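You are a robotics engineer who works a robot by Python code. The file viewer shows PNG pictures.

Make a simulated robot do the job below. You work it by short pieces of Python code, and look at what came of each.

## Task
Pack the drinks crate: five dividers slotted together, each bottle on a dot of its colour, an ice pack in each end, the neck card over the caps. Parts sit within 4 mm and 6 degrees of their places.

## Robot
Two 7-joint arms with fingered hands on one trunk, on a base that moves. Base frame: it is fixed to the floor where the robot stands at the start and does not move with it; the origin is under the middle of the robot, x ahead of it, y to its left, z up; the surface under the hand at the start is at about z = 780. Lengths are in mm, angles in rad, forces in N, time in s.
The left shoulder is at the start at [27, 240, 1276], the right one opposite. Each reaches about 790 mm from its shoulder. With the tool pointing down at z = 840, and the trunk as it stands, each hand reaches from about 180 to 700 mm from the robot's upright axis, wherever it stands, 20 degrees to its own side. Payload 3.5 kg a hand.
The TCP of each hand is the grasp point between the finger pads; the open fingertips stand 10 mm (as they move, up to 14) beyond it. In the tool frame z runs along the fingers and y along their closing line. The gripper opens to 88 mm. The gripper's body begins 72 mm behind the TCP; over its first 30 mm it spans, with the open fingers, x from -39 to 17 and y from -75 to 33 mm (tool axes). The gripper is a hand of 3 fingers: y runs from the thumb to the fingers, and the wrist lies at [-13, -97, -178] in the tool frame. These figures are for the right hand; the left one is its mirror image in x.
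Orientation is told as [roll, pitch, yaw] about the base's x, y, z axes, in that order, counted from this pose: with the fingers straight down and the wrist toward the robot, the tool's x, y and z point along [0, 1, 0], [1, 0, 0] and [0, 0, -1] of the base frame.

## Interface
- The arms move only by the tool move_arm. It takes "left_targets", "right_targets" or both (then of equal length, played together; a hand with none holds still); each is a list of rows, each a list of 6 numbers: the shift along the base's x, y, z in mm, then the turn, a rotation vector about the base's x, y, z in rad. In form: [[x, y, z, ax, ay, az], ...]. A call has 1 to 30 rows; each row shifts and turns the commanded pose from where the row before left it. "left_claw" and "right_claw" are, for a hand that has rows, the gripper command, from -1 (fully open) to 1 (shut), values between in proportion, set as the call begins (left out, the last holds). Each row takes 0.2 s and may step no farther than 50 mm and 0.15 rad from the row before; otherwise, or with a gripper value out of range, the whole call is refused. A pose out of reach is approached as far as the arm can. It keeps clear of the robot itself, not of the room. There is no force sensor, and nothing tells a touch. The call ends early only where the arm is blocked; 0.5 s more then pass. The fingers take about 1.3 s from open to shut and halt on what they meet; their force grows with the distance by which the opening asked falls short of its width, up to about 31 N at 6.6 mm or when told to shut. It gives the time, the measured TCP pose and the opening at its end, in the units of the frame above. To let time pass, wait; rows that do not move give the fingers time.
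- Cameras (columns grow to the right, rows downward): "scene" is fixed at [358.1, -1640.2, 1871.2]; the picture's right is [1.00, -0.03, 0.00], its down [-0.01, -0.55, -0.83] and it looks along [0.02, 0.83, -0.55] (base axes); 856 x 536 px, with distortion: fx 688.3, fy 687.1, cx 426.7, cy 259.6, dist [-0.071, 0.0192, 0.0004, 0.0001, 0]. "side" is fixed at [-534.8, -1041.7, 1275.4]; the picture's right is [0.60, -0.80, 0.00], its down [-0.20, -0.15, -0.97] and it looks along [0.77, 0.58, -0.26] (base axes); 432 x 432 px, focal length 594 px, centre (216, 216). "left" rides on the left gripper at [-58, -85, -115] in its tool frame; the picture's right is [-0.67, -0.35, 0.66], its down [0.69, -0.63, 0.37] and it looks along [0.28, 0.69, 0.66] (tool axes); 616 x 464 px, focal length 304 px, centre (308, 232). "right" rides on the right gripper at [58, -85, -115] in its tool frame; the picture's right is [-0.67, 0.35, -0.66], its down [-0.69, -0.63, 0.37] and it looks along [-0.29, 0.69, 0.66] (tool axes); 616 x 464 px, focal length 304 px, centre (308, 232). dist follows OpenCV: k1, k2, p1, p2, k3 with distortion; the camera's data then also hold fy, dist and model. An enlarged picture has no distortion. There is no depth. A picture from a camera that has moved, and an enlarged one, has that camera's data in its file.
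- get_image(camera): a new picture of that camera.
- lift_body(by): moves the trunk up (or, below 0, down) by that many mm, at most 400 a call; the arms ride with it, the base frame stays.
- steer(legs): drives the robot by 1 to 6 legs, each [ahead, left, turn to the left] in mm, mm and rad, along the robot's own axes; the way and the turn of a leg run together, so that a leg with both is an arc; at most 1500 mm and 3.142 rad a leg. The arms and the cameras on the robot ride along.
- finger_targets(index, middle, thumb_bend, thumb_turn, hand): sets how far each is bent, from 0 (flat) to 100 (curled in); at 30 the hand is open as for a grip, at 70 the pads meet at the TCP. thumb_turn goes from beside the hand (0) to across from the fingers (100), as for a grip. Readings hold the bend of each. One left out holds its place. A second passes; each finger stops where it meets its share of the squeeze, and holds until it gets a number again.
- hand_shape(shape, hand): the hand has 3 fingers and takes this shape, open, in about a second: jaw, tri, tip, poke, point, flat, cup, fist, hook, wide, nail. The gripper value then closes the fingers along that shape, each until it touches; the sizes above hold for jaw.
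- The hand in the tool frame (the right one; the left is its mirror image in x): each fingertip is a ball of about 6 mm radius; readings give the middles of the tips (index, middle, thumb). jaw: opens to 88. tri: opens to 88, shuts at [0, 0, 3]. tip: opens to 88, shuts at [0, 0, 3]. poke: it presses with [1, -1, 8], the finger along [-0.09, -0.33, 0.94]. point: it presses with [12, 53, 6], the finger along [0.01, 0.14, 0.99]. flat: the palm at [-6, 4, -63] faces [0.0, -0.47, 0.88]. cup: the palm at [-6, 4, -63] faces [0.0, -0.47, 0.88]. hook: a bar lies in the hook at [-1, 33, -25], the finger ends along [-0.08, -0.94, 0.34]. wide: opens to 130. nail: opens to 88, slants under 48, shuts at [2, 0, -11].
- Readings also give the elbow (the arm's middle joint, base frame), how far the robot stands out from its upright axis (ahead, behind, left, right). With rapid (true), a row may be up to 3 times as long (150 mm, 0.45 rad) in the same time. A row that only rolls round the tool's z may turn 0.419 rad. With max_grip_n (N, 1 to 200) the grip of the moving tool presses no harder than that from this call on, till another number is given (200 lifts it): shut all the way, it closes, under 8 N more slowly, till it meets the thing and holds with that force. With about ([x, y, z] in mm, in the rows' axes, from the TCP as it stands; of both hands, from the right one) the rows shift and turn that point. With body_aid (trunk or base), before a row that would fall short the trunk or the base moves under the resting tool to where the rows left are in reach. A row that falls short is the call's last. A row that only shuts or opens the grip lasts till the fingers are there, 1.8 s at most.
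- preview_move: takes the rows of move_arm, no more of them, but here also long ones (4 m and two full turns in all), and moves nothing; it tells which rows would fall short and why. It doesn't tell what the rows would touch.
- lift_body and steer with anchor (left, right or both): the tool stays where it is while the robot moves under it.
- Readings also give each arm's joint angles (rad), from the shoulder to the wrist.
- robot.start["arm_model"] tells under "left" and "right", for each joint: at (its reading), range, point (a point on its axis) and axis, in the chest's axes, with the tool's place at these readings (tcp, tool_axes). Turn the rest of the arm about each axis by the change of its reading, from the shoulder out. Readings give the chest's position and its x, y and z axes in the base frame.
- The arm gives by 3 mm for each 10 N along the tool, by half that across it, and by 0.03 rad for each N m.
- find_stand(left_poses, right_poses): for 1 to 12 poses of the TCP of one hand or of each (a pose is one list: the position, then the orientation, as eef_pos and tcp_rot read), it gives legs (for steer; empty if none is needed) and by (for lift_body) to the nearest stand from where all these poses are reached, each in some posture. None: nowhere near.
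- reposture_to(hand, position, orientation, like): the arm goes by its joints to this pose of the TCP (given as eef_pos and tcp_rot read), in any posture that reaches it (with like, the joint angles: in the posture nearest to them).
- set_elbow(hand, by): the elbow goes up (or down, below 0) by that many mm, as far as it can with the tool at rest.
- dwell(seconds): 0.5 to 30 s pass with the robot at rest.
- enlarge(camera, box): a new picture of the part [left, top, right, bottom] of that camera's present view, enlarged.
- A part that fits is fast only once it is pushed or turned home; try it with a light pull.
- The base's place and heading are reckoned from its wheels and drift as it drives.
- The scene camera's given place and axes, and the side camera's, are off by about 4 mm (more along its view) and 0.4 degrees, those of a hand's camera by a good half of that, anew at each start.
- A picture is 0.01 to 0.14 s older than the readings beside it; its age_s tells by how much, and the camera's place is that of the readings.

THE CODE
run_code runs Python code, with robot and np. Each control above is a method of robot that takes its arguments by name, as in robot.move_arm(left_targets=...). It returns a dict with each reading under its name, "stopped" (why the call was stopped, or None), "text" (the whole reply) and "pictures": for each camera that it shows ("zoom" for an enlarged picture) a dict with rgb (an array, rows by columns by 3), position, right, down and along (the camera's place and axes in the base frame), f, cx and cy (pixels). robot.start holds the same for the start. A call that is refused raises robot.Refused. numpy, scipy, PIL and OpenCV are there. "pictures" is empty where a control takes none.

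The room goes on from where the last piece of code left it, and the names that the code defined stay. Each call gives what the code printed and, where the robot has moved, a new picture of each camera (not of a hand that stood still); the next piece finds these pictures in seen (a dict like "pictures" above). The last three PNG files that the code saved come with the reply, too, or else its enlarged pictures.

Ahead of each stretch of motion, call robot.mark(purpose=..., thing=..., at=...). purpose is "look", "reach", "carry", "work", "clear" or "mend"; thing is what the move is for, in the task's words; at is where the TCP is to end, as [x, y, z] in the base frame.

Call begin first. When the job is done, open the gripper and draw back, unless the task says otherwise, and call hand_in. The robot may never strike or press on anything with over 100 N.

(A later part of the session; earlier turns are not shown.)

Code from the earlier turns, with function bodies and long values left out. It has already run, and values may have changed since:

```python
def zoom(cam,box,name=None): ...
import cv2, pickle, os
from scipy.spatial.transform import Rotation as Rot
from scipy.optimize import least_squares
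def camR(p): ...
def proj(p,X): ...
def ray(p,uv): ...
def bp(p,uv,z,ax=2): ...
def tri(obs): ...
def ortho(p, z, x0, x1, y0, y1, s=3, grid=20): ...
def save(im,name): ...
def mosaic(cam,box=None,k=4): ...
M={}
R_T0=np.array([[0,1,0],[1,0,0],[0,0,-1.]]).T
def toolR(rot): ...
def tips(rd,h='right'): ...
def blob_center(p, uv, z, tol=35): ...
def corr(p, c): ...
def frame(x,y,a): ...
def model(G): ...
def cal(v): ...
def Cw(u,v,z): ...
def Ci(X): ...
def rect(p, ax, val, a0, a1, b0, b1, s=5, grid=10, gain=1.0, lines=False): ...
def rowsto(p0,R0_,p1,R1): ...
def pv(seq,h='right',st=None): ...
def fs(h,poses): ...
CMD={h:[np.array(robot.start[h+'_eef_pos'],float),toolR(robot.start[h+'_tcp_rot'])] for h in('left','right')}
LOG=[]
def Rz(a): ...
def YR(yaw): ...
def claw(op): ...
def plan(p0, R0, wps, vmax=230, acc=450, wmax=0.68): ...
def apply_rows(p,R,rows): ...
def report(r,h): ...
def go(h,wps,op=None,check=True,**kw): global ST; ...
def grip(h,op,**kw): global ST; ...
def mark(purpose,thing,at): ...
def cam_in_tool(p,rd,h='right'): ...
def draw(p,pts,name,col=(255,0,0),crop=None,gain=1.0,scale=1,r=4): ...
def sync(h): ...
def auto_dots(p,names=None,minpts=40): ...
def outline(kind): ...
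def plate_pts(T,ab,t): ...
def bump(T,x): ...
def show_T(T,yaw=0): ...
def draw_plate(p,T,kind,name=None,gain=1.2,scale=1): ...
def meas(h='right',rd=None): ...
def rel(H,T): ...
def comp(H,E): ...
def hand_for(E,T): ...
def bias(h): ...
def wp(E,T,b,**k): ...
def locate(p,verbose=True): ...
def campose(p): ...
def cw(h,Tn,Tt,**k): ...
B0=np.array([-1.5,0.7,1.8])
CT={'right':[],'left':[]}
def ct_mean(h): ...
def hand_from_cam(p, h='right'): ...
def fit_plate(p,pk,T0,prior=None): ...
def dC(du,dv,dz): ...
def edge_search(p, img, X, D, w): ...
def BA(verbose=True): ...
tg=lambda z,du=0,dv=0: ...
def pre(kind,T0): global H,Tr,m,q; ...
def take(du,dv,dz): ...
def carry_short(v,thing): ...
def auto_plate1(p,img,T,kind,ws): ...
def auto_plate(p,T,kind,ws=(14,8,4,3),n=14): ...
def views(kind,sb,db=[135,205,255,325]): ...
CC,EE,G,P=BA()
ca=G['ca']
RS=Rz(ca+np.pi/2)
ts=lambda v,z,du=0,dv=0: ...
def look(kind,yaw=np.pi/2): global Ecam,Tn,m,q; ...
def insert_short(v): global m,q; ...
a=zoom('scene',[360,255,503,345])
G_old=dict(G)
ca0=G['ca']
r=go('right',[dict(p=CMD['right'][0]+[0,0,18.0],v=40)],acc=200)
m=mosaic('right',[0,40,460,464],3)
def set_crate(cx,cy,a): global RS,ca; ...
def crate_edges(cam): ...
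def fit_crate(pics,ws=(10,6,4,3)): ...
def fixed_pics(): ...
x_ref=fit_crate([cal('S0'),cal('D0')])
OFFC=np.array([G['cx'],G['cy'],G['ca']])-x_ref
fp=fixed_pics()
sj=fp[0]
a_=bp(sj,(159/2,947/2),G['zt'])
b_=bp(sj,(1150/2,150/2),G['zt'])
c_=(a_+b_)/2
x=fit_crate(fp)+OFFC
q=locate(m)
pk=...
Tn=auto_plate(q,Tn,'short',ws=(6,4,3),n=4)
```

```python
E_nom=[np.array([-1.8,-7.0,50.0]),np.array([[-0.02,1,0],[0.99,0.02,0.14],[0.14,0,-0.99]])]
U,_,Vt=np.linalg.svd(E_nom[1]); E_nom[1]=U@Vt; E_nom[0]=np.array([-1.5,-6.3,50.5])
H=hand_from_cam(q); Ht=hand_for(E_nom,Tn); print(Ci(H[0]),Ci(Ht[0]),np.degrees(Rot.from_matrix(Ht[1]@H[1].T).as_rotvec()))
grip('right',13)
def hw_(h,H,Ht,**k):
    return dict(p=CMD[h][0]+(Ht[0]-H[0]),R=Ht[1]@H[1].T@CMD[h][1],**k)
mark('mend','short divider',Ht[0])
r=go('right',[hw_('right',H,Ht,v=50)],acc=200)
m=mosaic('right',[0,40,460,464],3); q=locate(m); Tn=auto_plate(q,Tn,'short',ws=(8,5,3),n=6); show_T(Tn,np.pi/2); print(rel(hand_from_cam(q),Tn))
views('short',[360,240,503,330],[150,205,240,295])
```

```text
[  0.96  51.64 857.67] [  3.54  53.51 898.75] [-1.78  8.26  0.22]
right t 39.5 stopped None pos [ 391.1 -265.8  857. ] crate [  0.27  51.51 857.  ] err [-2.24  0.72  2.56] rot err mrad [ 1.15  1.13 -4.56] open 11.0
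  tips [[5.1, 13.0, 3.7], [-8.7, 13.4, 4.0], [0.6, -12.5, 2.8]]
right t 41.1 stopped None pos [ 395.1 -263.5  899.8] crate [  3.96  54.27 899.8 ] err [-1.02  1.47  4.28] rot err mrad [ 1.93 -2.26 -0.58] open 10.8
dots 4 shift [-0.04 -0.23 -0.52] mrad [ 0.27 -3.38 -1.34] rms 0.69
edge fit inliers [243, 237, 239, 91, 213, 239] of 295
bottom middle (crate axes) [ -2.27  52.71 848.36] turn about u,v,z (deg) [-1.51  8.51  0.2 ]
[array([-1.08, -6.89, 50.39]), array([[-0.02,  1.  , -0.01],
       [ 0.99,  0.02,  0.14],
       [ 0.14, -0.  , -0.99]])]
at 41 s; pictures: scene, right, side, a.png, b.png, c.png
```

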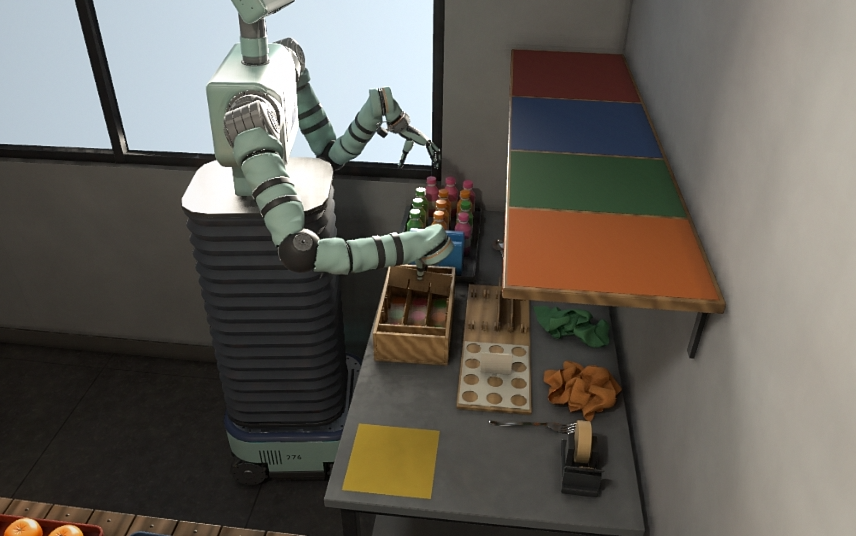

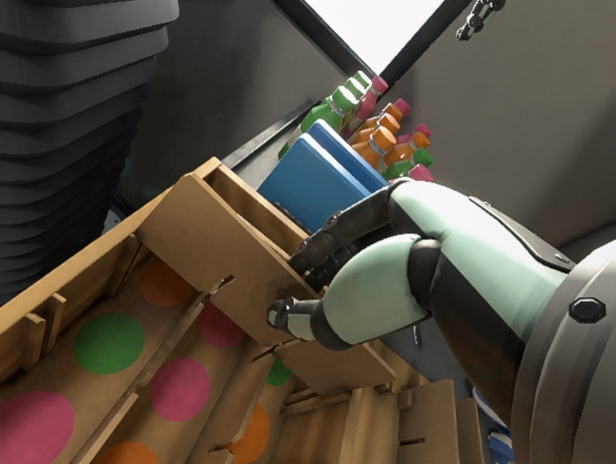

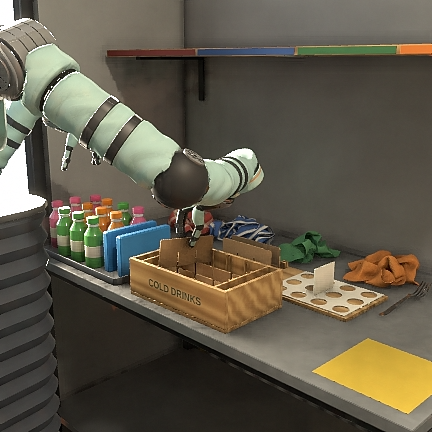

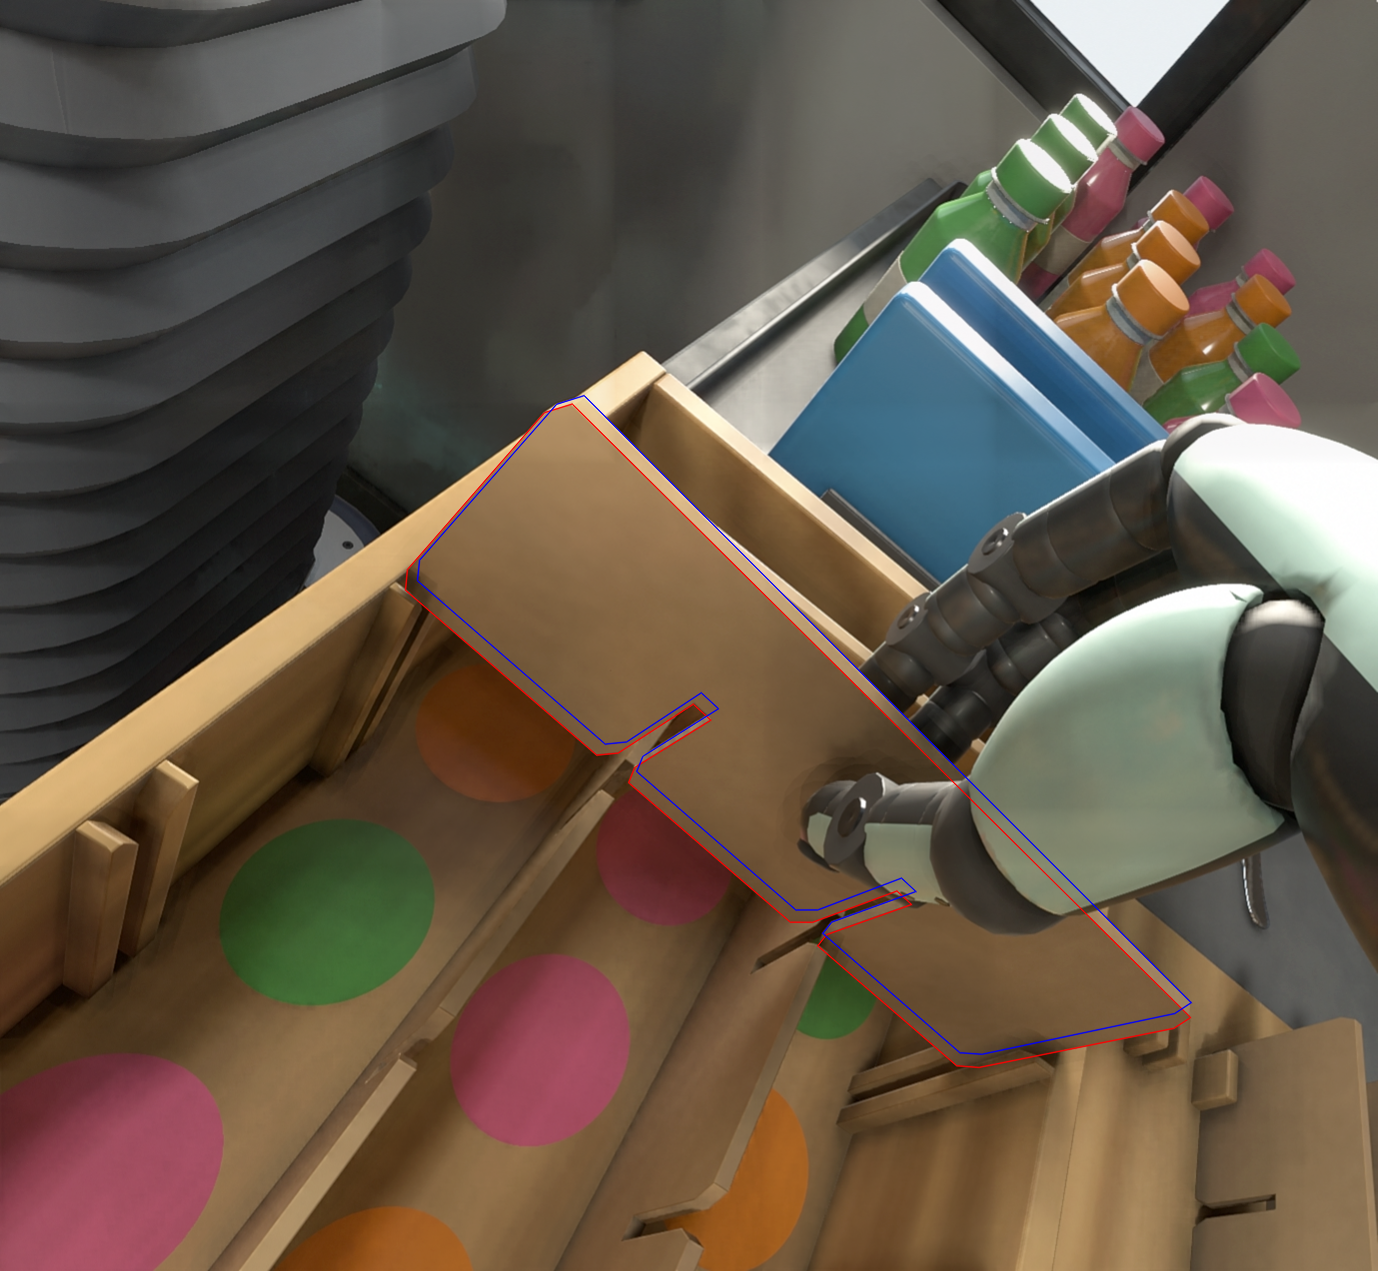

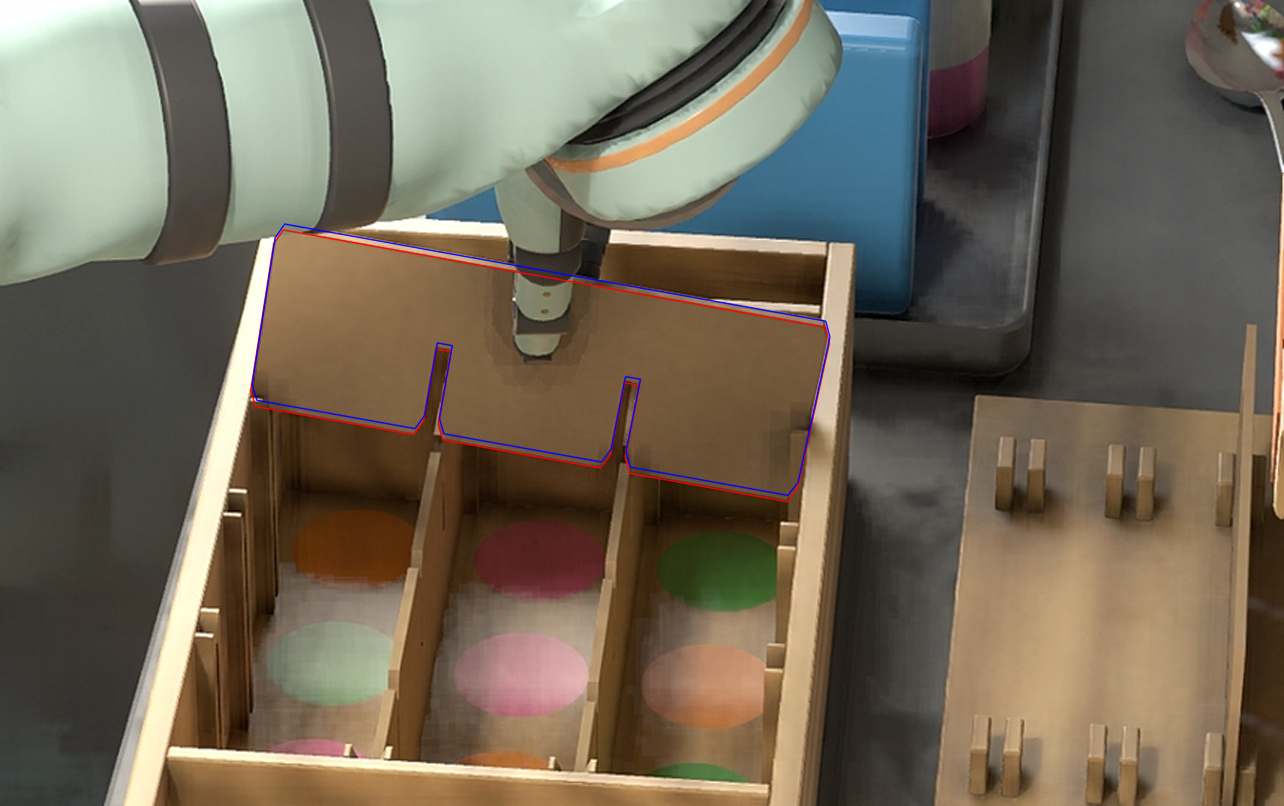

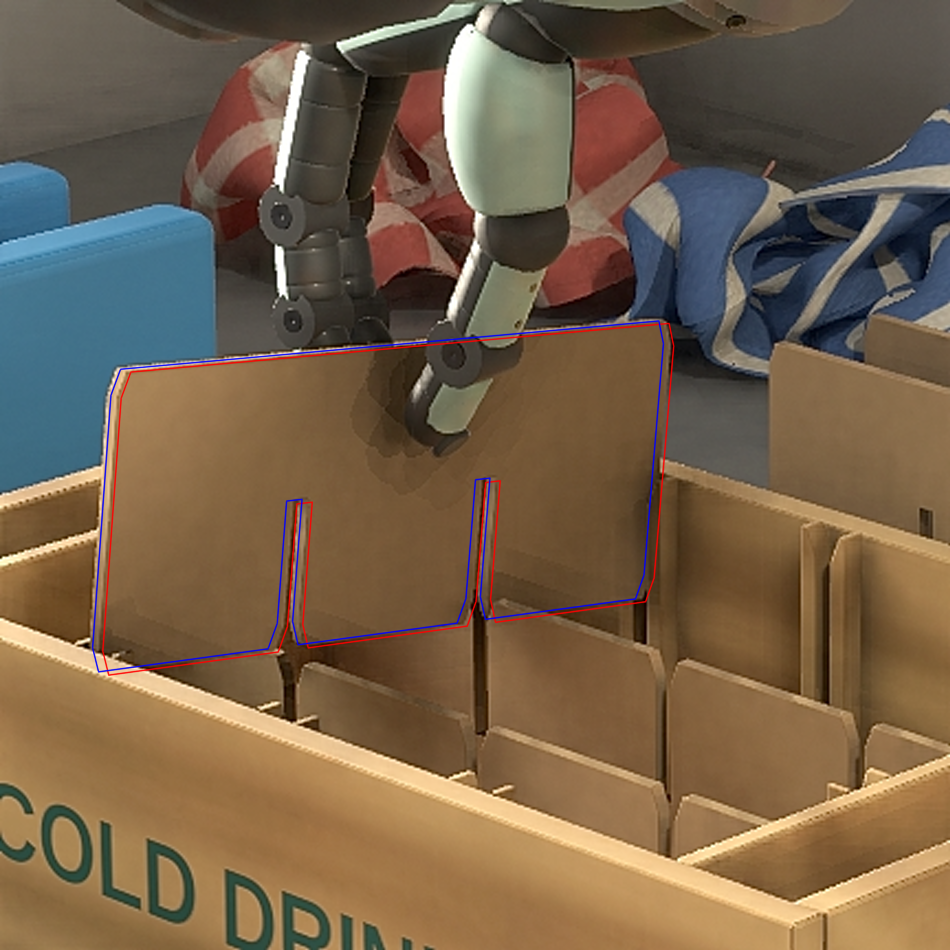

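```python
mark('mend','short divider',Cw(0,53,910))
grip('right',0)
Ecam=rel(campose(q),Tn)
r=go('right',[cw('right',Tn,ts(53,860.0,0.5,0),v=22)],acc=100)
look('short'); print('corners',Ci(plate_pts(Tn,[(77.5,5),(-77.5,5)],0)))
fp=fixed_pics(); x=fit_crate(fp)+OFFC; print(x-[G['cx'],G['cy'],G['ca']])
views('short',[360,240,503,330],[150,205,240,295])
```

```text
right t 42.0 stopped None pos [ 394.3 -263.1  898.6] crate [  3.12  54.57 898.6 ] err [-1.82  1.87  3.08] rot err mrad [ 2.92 -2.37 -1.59] open 0.0
  tips [[4.7, 5.2, 2.7], [-8.7, 4.7, 3.7], [-0.2, -4.8, 2.2]]
right t 45.0 stopped None pos [ 392.3 -263.9  909.7] crate [  1.23  53.54 909.7 ] err [0.56 1.53 1.98] rot err mrad [ 3.13  3.74 -3.02] open 0.0
dots 4 shift [ 0.46 -0.71  0.01] mrad [ 0.13 -1.24 -0.21] rms 0.69
edge fit inliers [177, 258, 257, 96, 201, 258, 258, 258, 187, 259, 258, 258, 175, 259] of 295
bottom middle (crate axes) [ -0.4  52.1 860.1] turn about u,v,z (deg) [-1.64  1.18  1.  ]
corners [[-77.77  50.92 866.71]
 [ 77.17  53.58 863.48]]
crate [ 384.56 -316.09] -0.1214 inliers 848 of 977
[ 0.06  0.44 -0.  ]
at 45 s; pictures: scene, right, side, a.png, b.png, c.png
```

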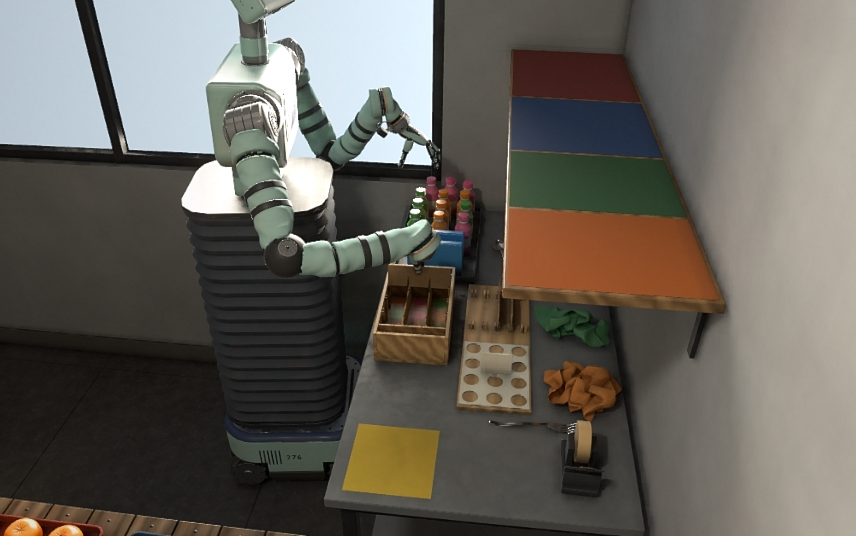

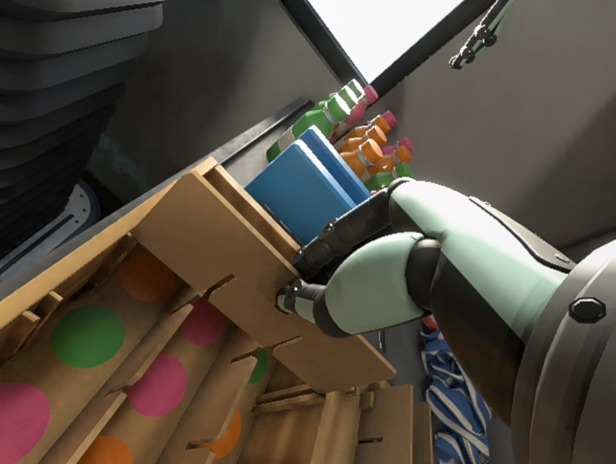

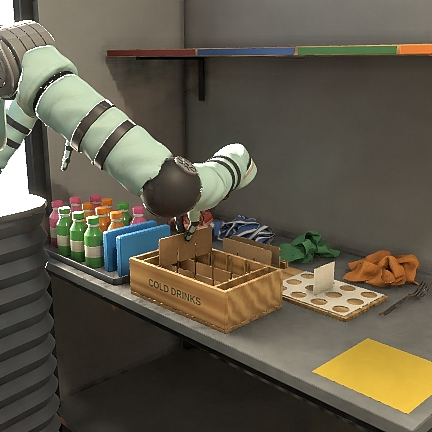

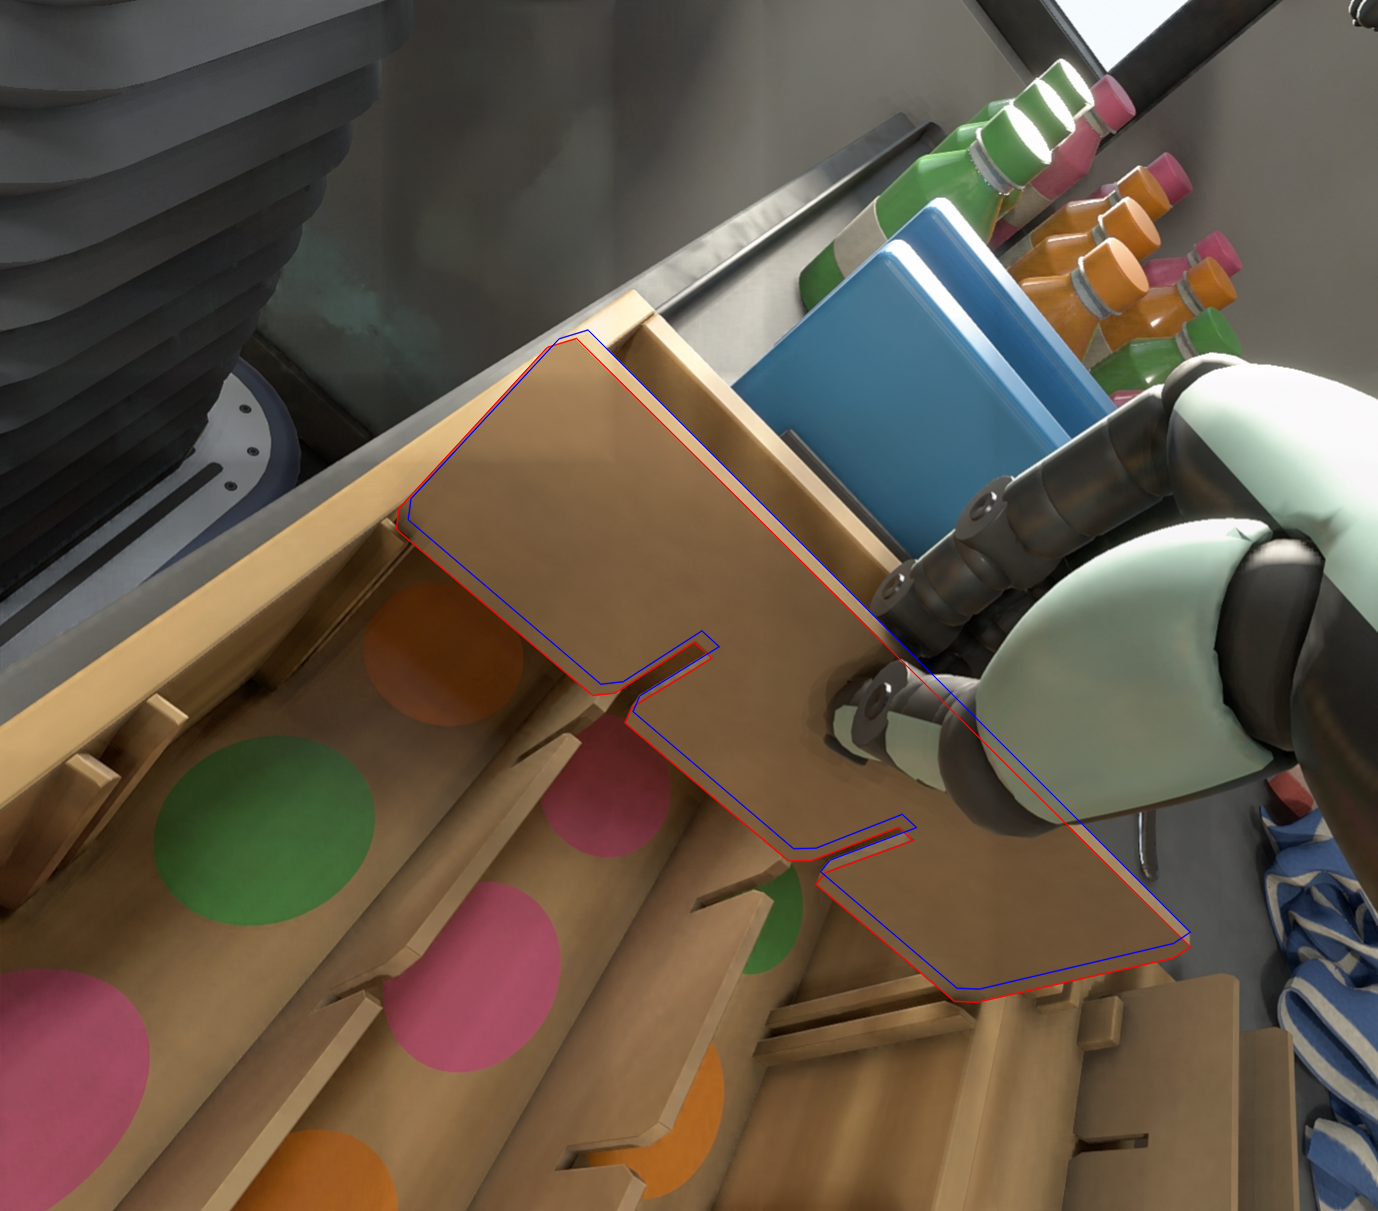

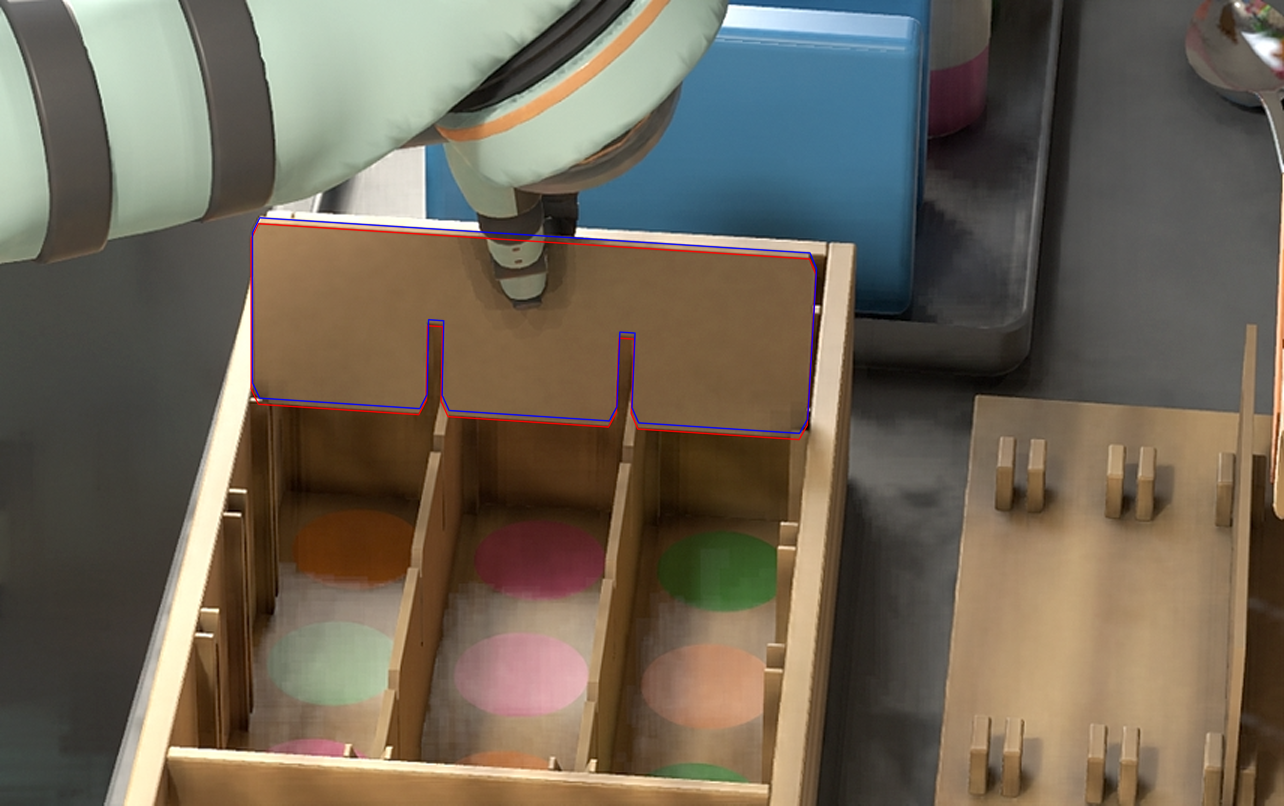

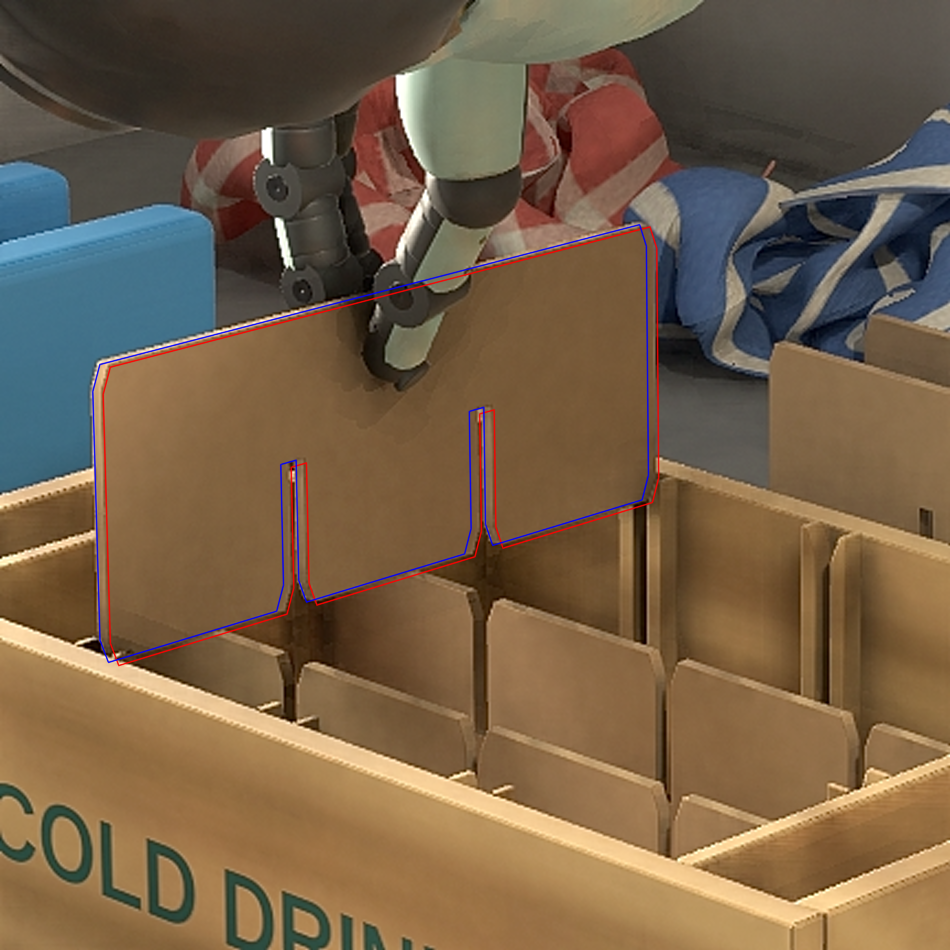

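```python
r=go('right',[cw('right',Tn,ts(53,859.3,0.3,0.1),v=8,r=0.5),cw('right',Tn,ts(53,853,0.3,0.1),v=12)],acc=80)
look('short'); print('corners',Ci(plate_pts(Tn,[(77.5,5),(-77.5,5)],0)))
draw_plate(cal(zoom('scene',[360,240,503,330])|{'cam':'scene'}),Tn,'short','b.png',scale=1.2)
```

```text
right t 47.5 stopped None pos [ 389.9 -264.4  903.2] crate [ -1.09  52.76 903.2 ] err [-1.5   1.37  2.58] rot err mrad [ 4.98  4.69 -4.43] open 0.0
dots 4 shift [ 0.36 -0.58  0.16] mrad [1.7  0.06 0.27] rms 0.73
edge fit inliers [246, 246, 244, 192, 245, 246, 248, 245, 179, 247, 175, 246, 188, 247] of 295
bottom middle (crate axes) [  0.48  53.63 854.34] turn about u,v,z (deg) [-0.46  0.7  -0.01]
corners [[-76.95  53.69 860.29]
 [ 78.03  53.65 858.39]]
at 47 s; pictures: scene, right, side, b.png
```

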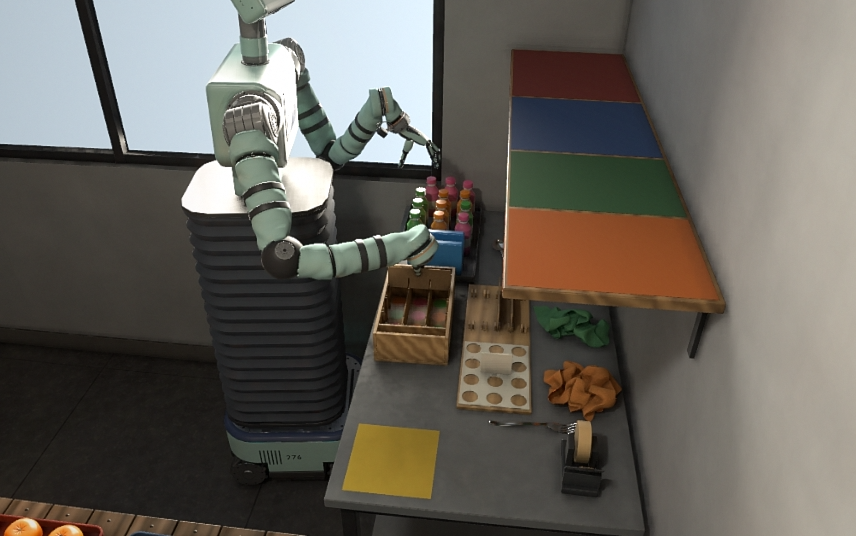

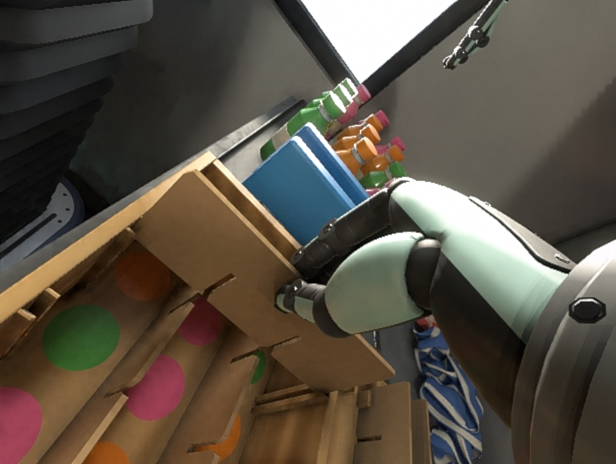

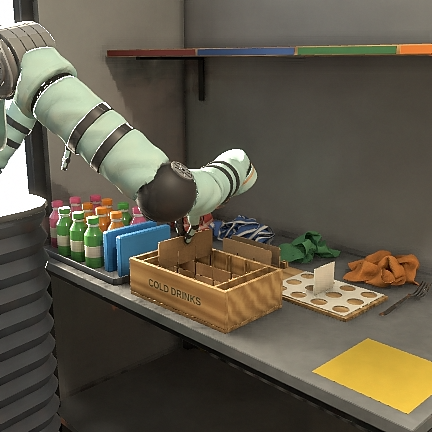

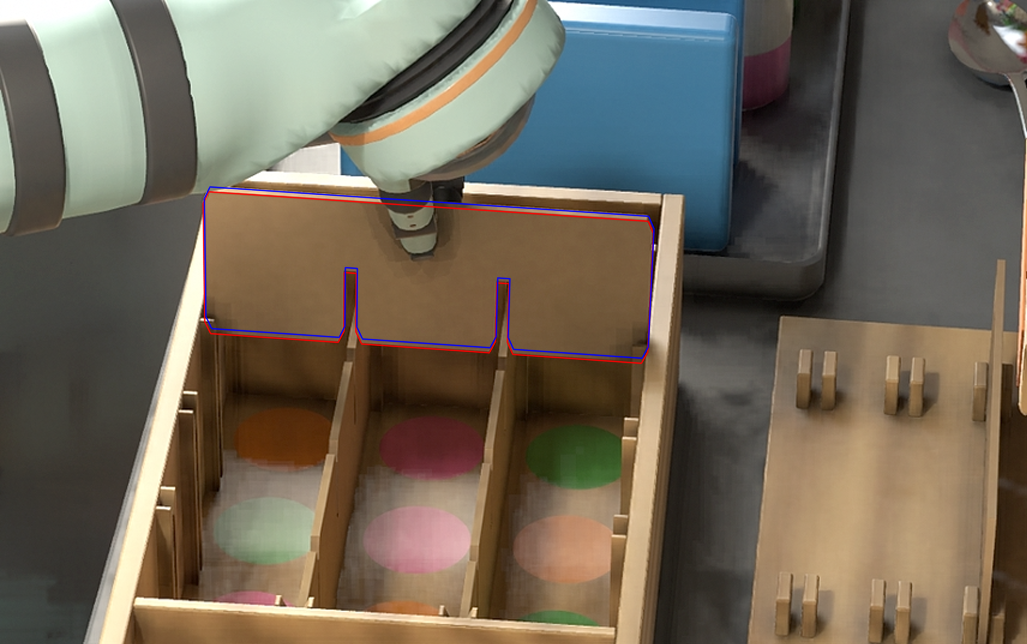

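```python
mark('carry','short divider',Cw(0,53,840))
r=go('right',[cw('right',Tn,ts(53,851,0.1,0),v=10,r=0.5),cw('right',Tn,ts(53,840,0.1,0),v=20)],acc=100)
Ep=Ecam; look('short'); print('slip in hand',rel(Ep,Ecam)[0],np.degrees(Rot.from_matrix(rel(Ep,Ecam)[1]).as_rotvec()))
draw_plate(cal(zoom('scene',[360,240,503,330])|{'cam':'scene'}),Tn,'short','b.png',scale=1.2)
```

```text
right t 48.9 stopped None pos [ 389.8 -264.7  889.4] crate [ -1.16  52.45 889.4 ] err [-0.55  1.95  3.14] rot err mrad [-1.02  3.85 -0.98] open 0.0
dots 2 shift [-0.06 -0.36 -0.23] mrad [-0.7  -0.29  0.33] rms 0.06
edge fit inliers [220, 220, 220, 183, 219, 221, 220, 221, 154, 219, 221, 221, 175, 220] of 295
bottom middle (crate axes) [  0.61  53.62 839.38] turn about u,v,z (deg) [ 0.   -0.87 -0.23]
slip in hand [ 0.39 -0.52 -0.03] [-0.63 -0.38 -0.3 ]
at 49 s; pictures: scene, right, side, b.png
```

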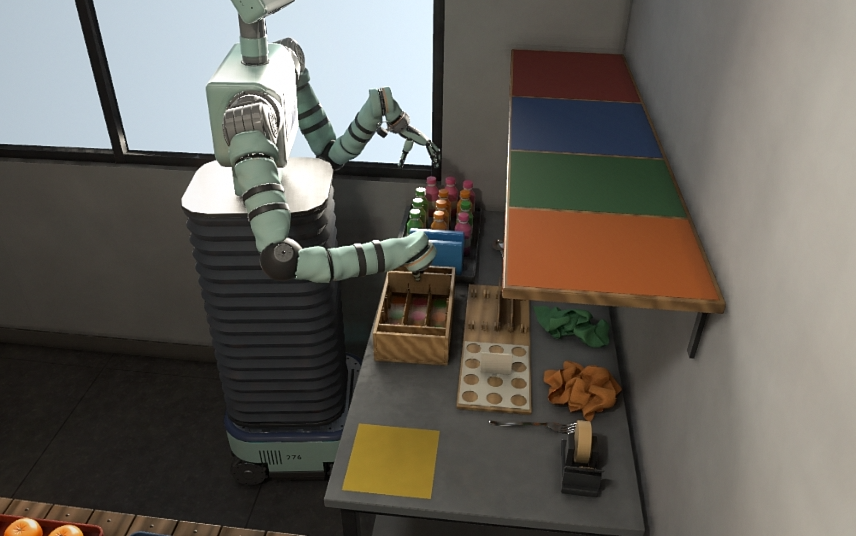

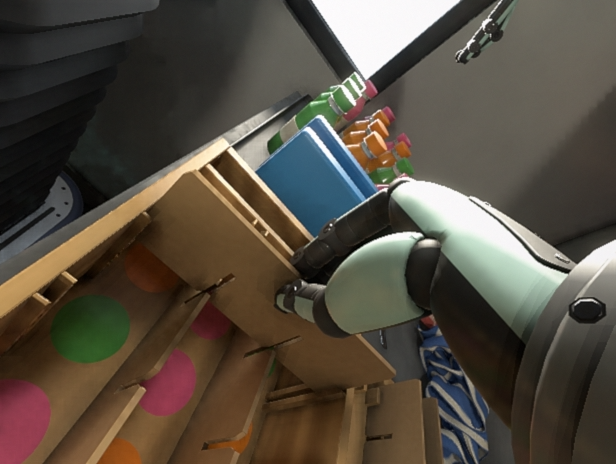

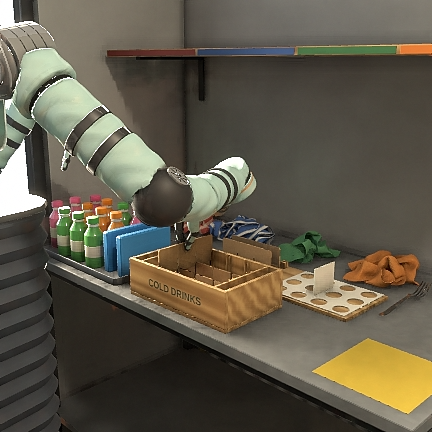

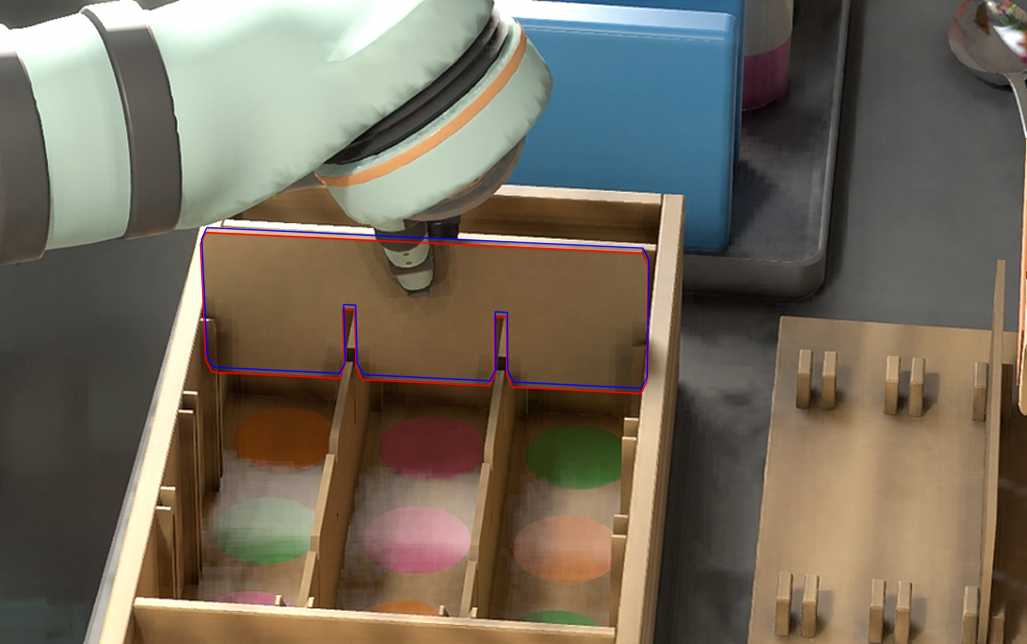

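```python
def quick_slip():
    # how far the plate has moved in the hand, from its top edge and upper ends
    global m,q
    m=mosaic('right',[0,60,460,464],2); q=cal(m); T1=comp(campose(q),Ecam); T2=auto_plate(q,T1,'short',ws=(8,4,3),n=3)
    d=rel(T1,T2); top=d[0]+d[1]@[0,0,60]-[0,0,60]; ang=np.degrees(Rot.from_matrix(d[1]).as_rotvec()); print('top slip',top,'deg',ang,'z err',bias('right')[2].round(1)); return top,ang
def finish_short(v):
    C0=[CMD['right'][0].copy(),CMD['right'][1].copy()]; E_=rel(C0,Tn)
    def w_(z,**k):
        H=hand_for(E_,ts(v,z,0.1,0.2)); return dict(p=H[0],R=H[1],**k)
    go('right',[w_(823,v=40,r=1),w_(810,v=22)],acc=150)
    top,ang=quick_slip()
    if abs(top[2])>2.5 or abs(ang[0])>2.5 or bias('right')[2]>5.5: print('NOT FREE'); return False
    go('right',[w_(789.2,v=40)],acc=150); top,ang=quick_slip()
    T2=comp(campose(q),Ecam); show_T(T2,np.pi/2)
    draw_plate(q,T2,'short','a.png',scale=1.2,gain=1.4)
    draw_plate(cal(zoom('side',[150,215,240,305])|{'cam':'side'}),ts(v,789.2),'short','c.png',scale=2.2); return True
finish_short(53)
```

```text
right t 50.4 stopped None pos [ 391.3 -264.3  857.9] crate [  0.29  53.02 857.9 ] err [0.8  2.79 1.01] rot err mrad [ 3.51  0.01 -1.9 ] open 0.0
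edge fit inliers [159, 158, 90] of 295
top slip [-2.67  0.46  2.37] deg [ 0.22 -0.68 -0.11] z err 1.0
right t 51.7 stopped None pos [ 391.1 -265.1  838.4] crate [  0.18  52.2  838.4 ] err [0.6  1.99 2.31] rot err mrad [ 3.29 -1.95 -2.25] open 0.0
edge fit inliers [117, 114, 44] of 295
top slip [-1.93  1.    1.88] deg [-0.23 -0.94 -0.16] z err 2.3
bottom middle (crate axes) [ -1.18  54.34 788.86] turn about u,v,z (deg) [ 0.38 -0.1  -0.17]
at 52 s; pictures: scene, right, side, a.png, c.png
```

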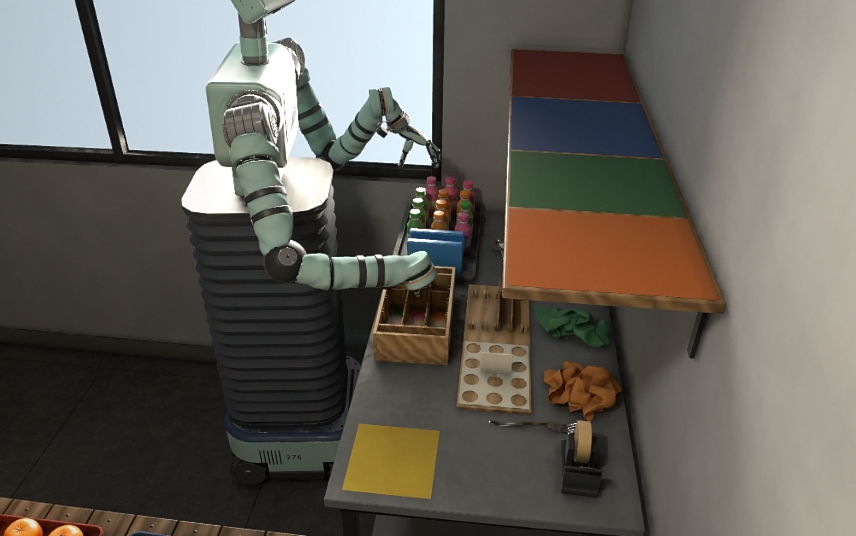

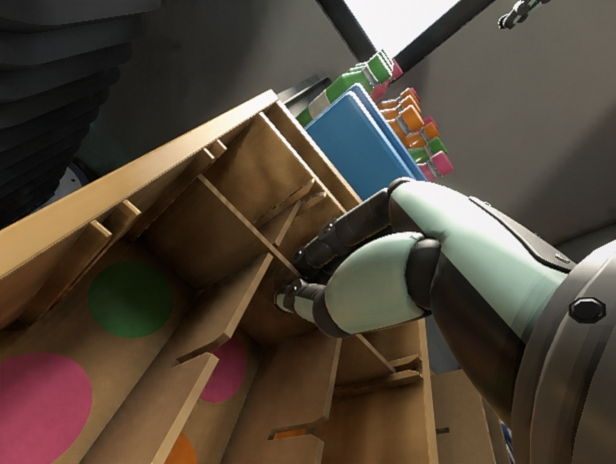

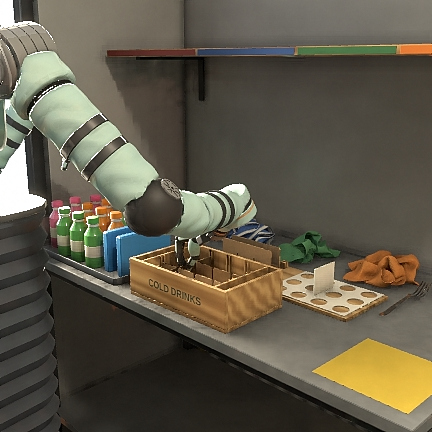

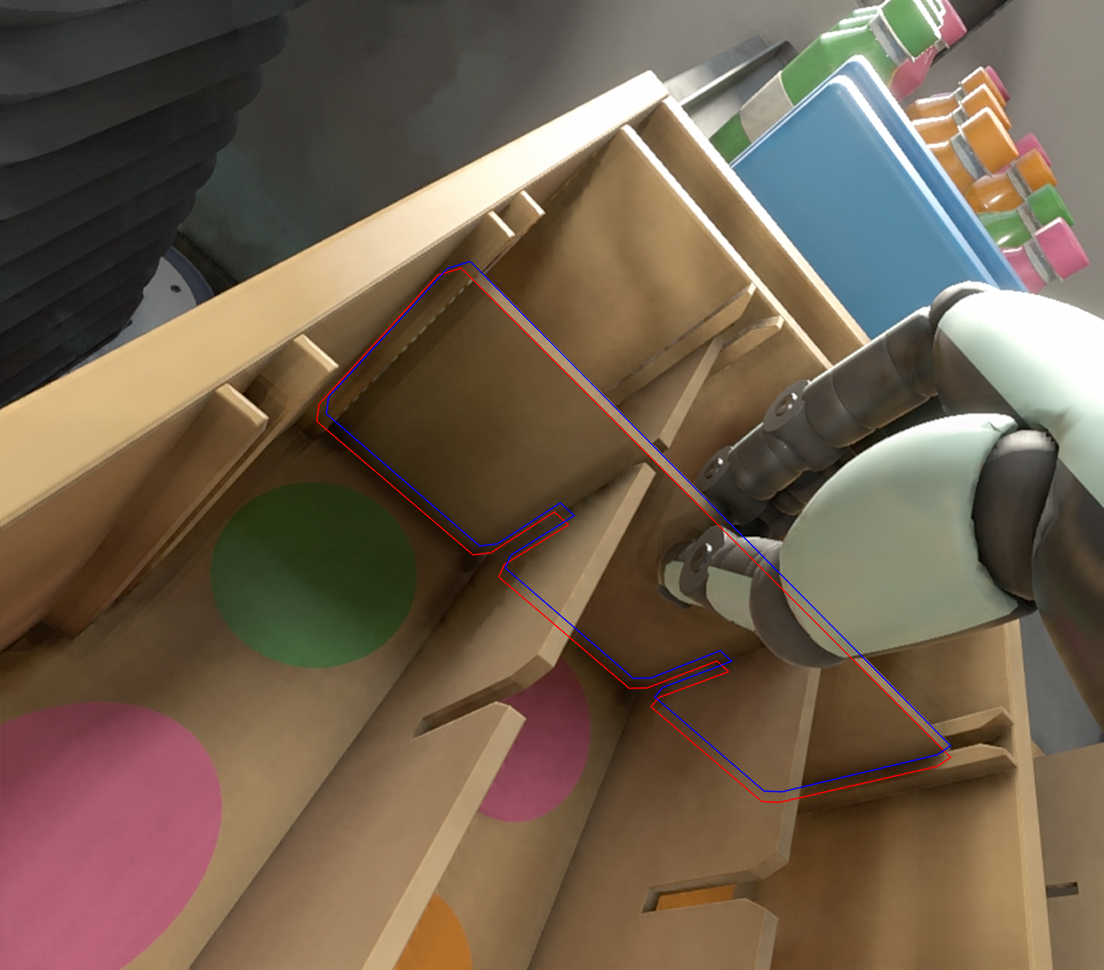

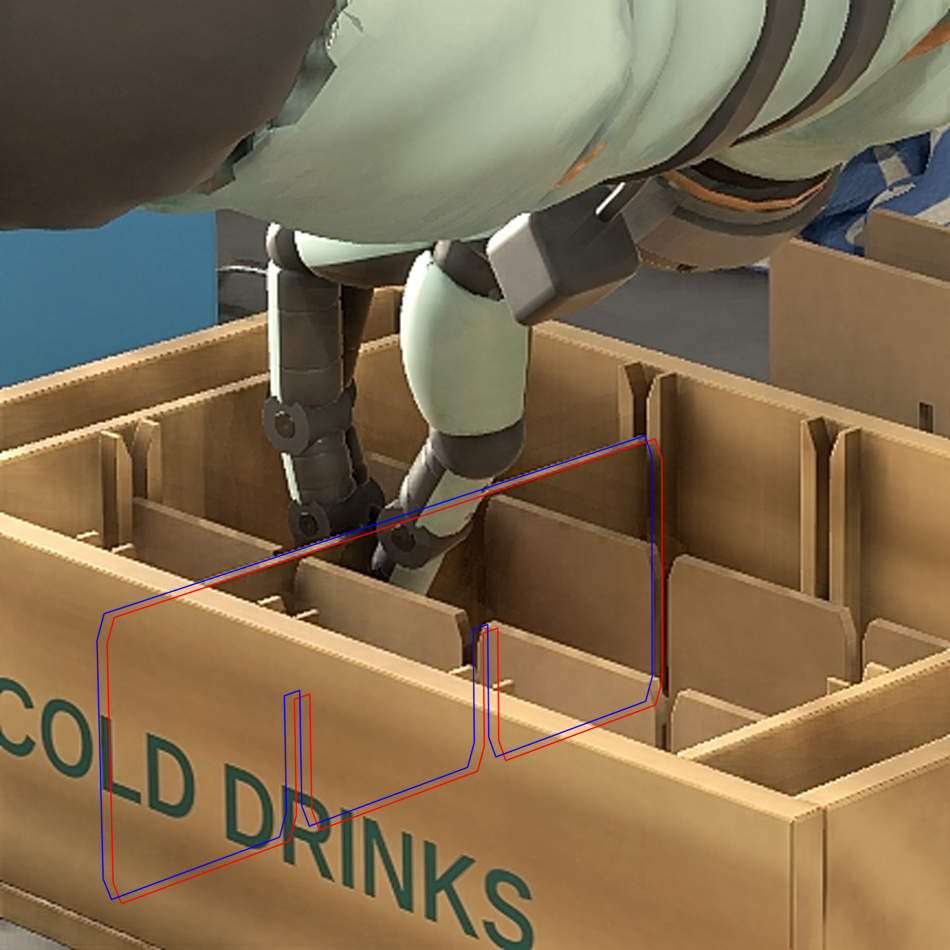

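```python
def Cw0(u,v,z): return Rz(ca0)@np.array([u,v,z],float)+[G_old['cx'],G_old['cy'],0]
RT=Rz(ca0)@Rot.from_euler('y',-np.radians(6.5)).as_matrix()@R_T0
def next_short(u,thing):
    mark('clear',thing,CMD['right'][0]+[0,0,45])
    grip('right',11)
    mark('reach',thing,Cw0(u,64,840))
    p0=CMD['right'][0]
    go('right',[dict(p=p0+[0,0,60],r=22),dict(p=Cw0(u,64,897)-B0,R=RT,r=18),dict(p=Cw0(u,64,865)-B0,v=50)],wmax=0.72)
def pre(kind,T0):
    global q,m,H,Tr
    m=mosaic('right',[0,60,460,464],3); q=cal(m); CT['right'].append(rel(meas(),campose(m))); H=hand_from_cam(q)
    Tr=auto_plate(q,T0,kind,ws=(12,8,4,3),n=8); show_T(Tr); print('hand',Ci(H[0]),'grip point',Ci(plate_pts(Tr,[(0,49)],0)))
    draw_plate(q,Tr,kind,'a.png',gain=1.4)
next_short(228.6,'second short divider')
pre('short',[Cw0(228.4,63,788.3),Rz(ca0)])
```

```text
right t 52.8 stopped None pos [ 388.8 -265.6  838.5] crate [ -2.04  51.43 838.5 ] err [-1.7   1.49  2.41] rot err mrad [ 1.52  0.23 -1.9 ] open 10.9
  tips [[5.5, 11.0, 2.9], [-6.8, 11.0, 3.4], [0.2, -12.1, 1.6]]
right t 56.5 stopped None pos [ 623.5 -284.4  865.1] crate [233.23  60.69 865.1 ] err [-0.4   2.84  1.9 ] rot err mrad [ 0.5  -3.66 -0.82] open 11.5
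edge fit inliers [216, 214, 209, 181, 163, 214, 215, 178] of 295
bottom middle (crate axes) [231.77  57.   787.49] turn about u,v,z (deg) [-0.17  1.25 -1.43]
hand [232.65  60.5  864.69] grip point [[232.84  57.13 836.48]]
at 56 s; pictures: scene, right, side, a.png
```

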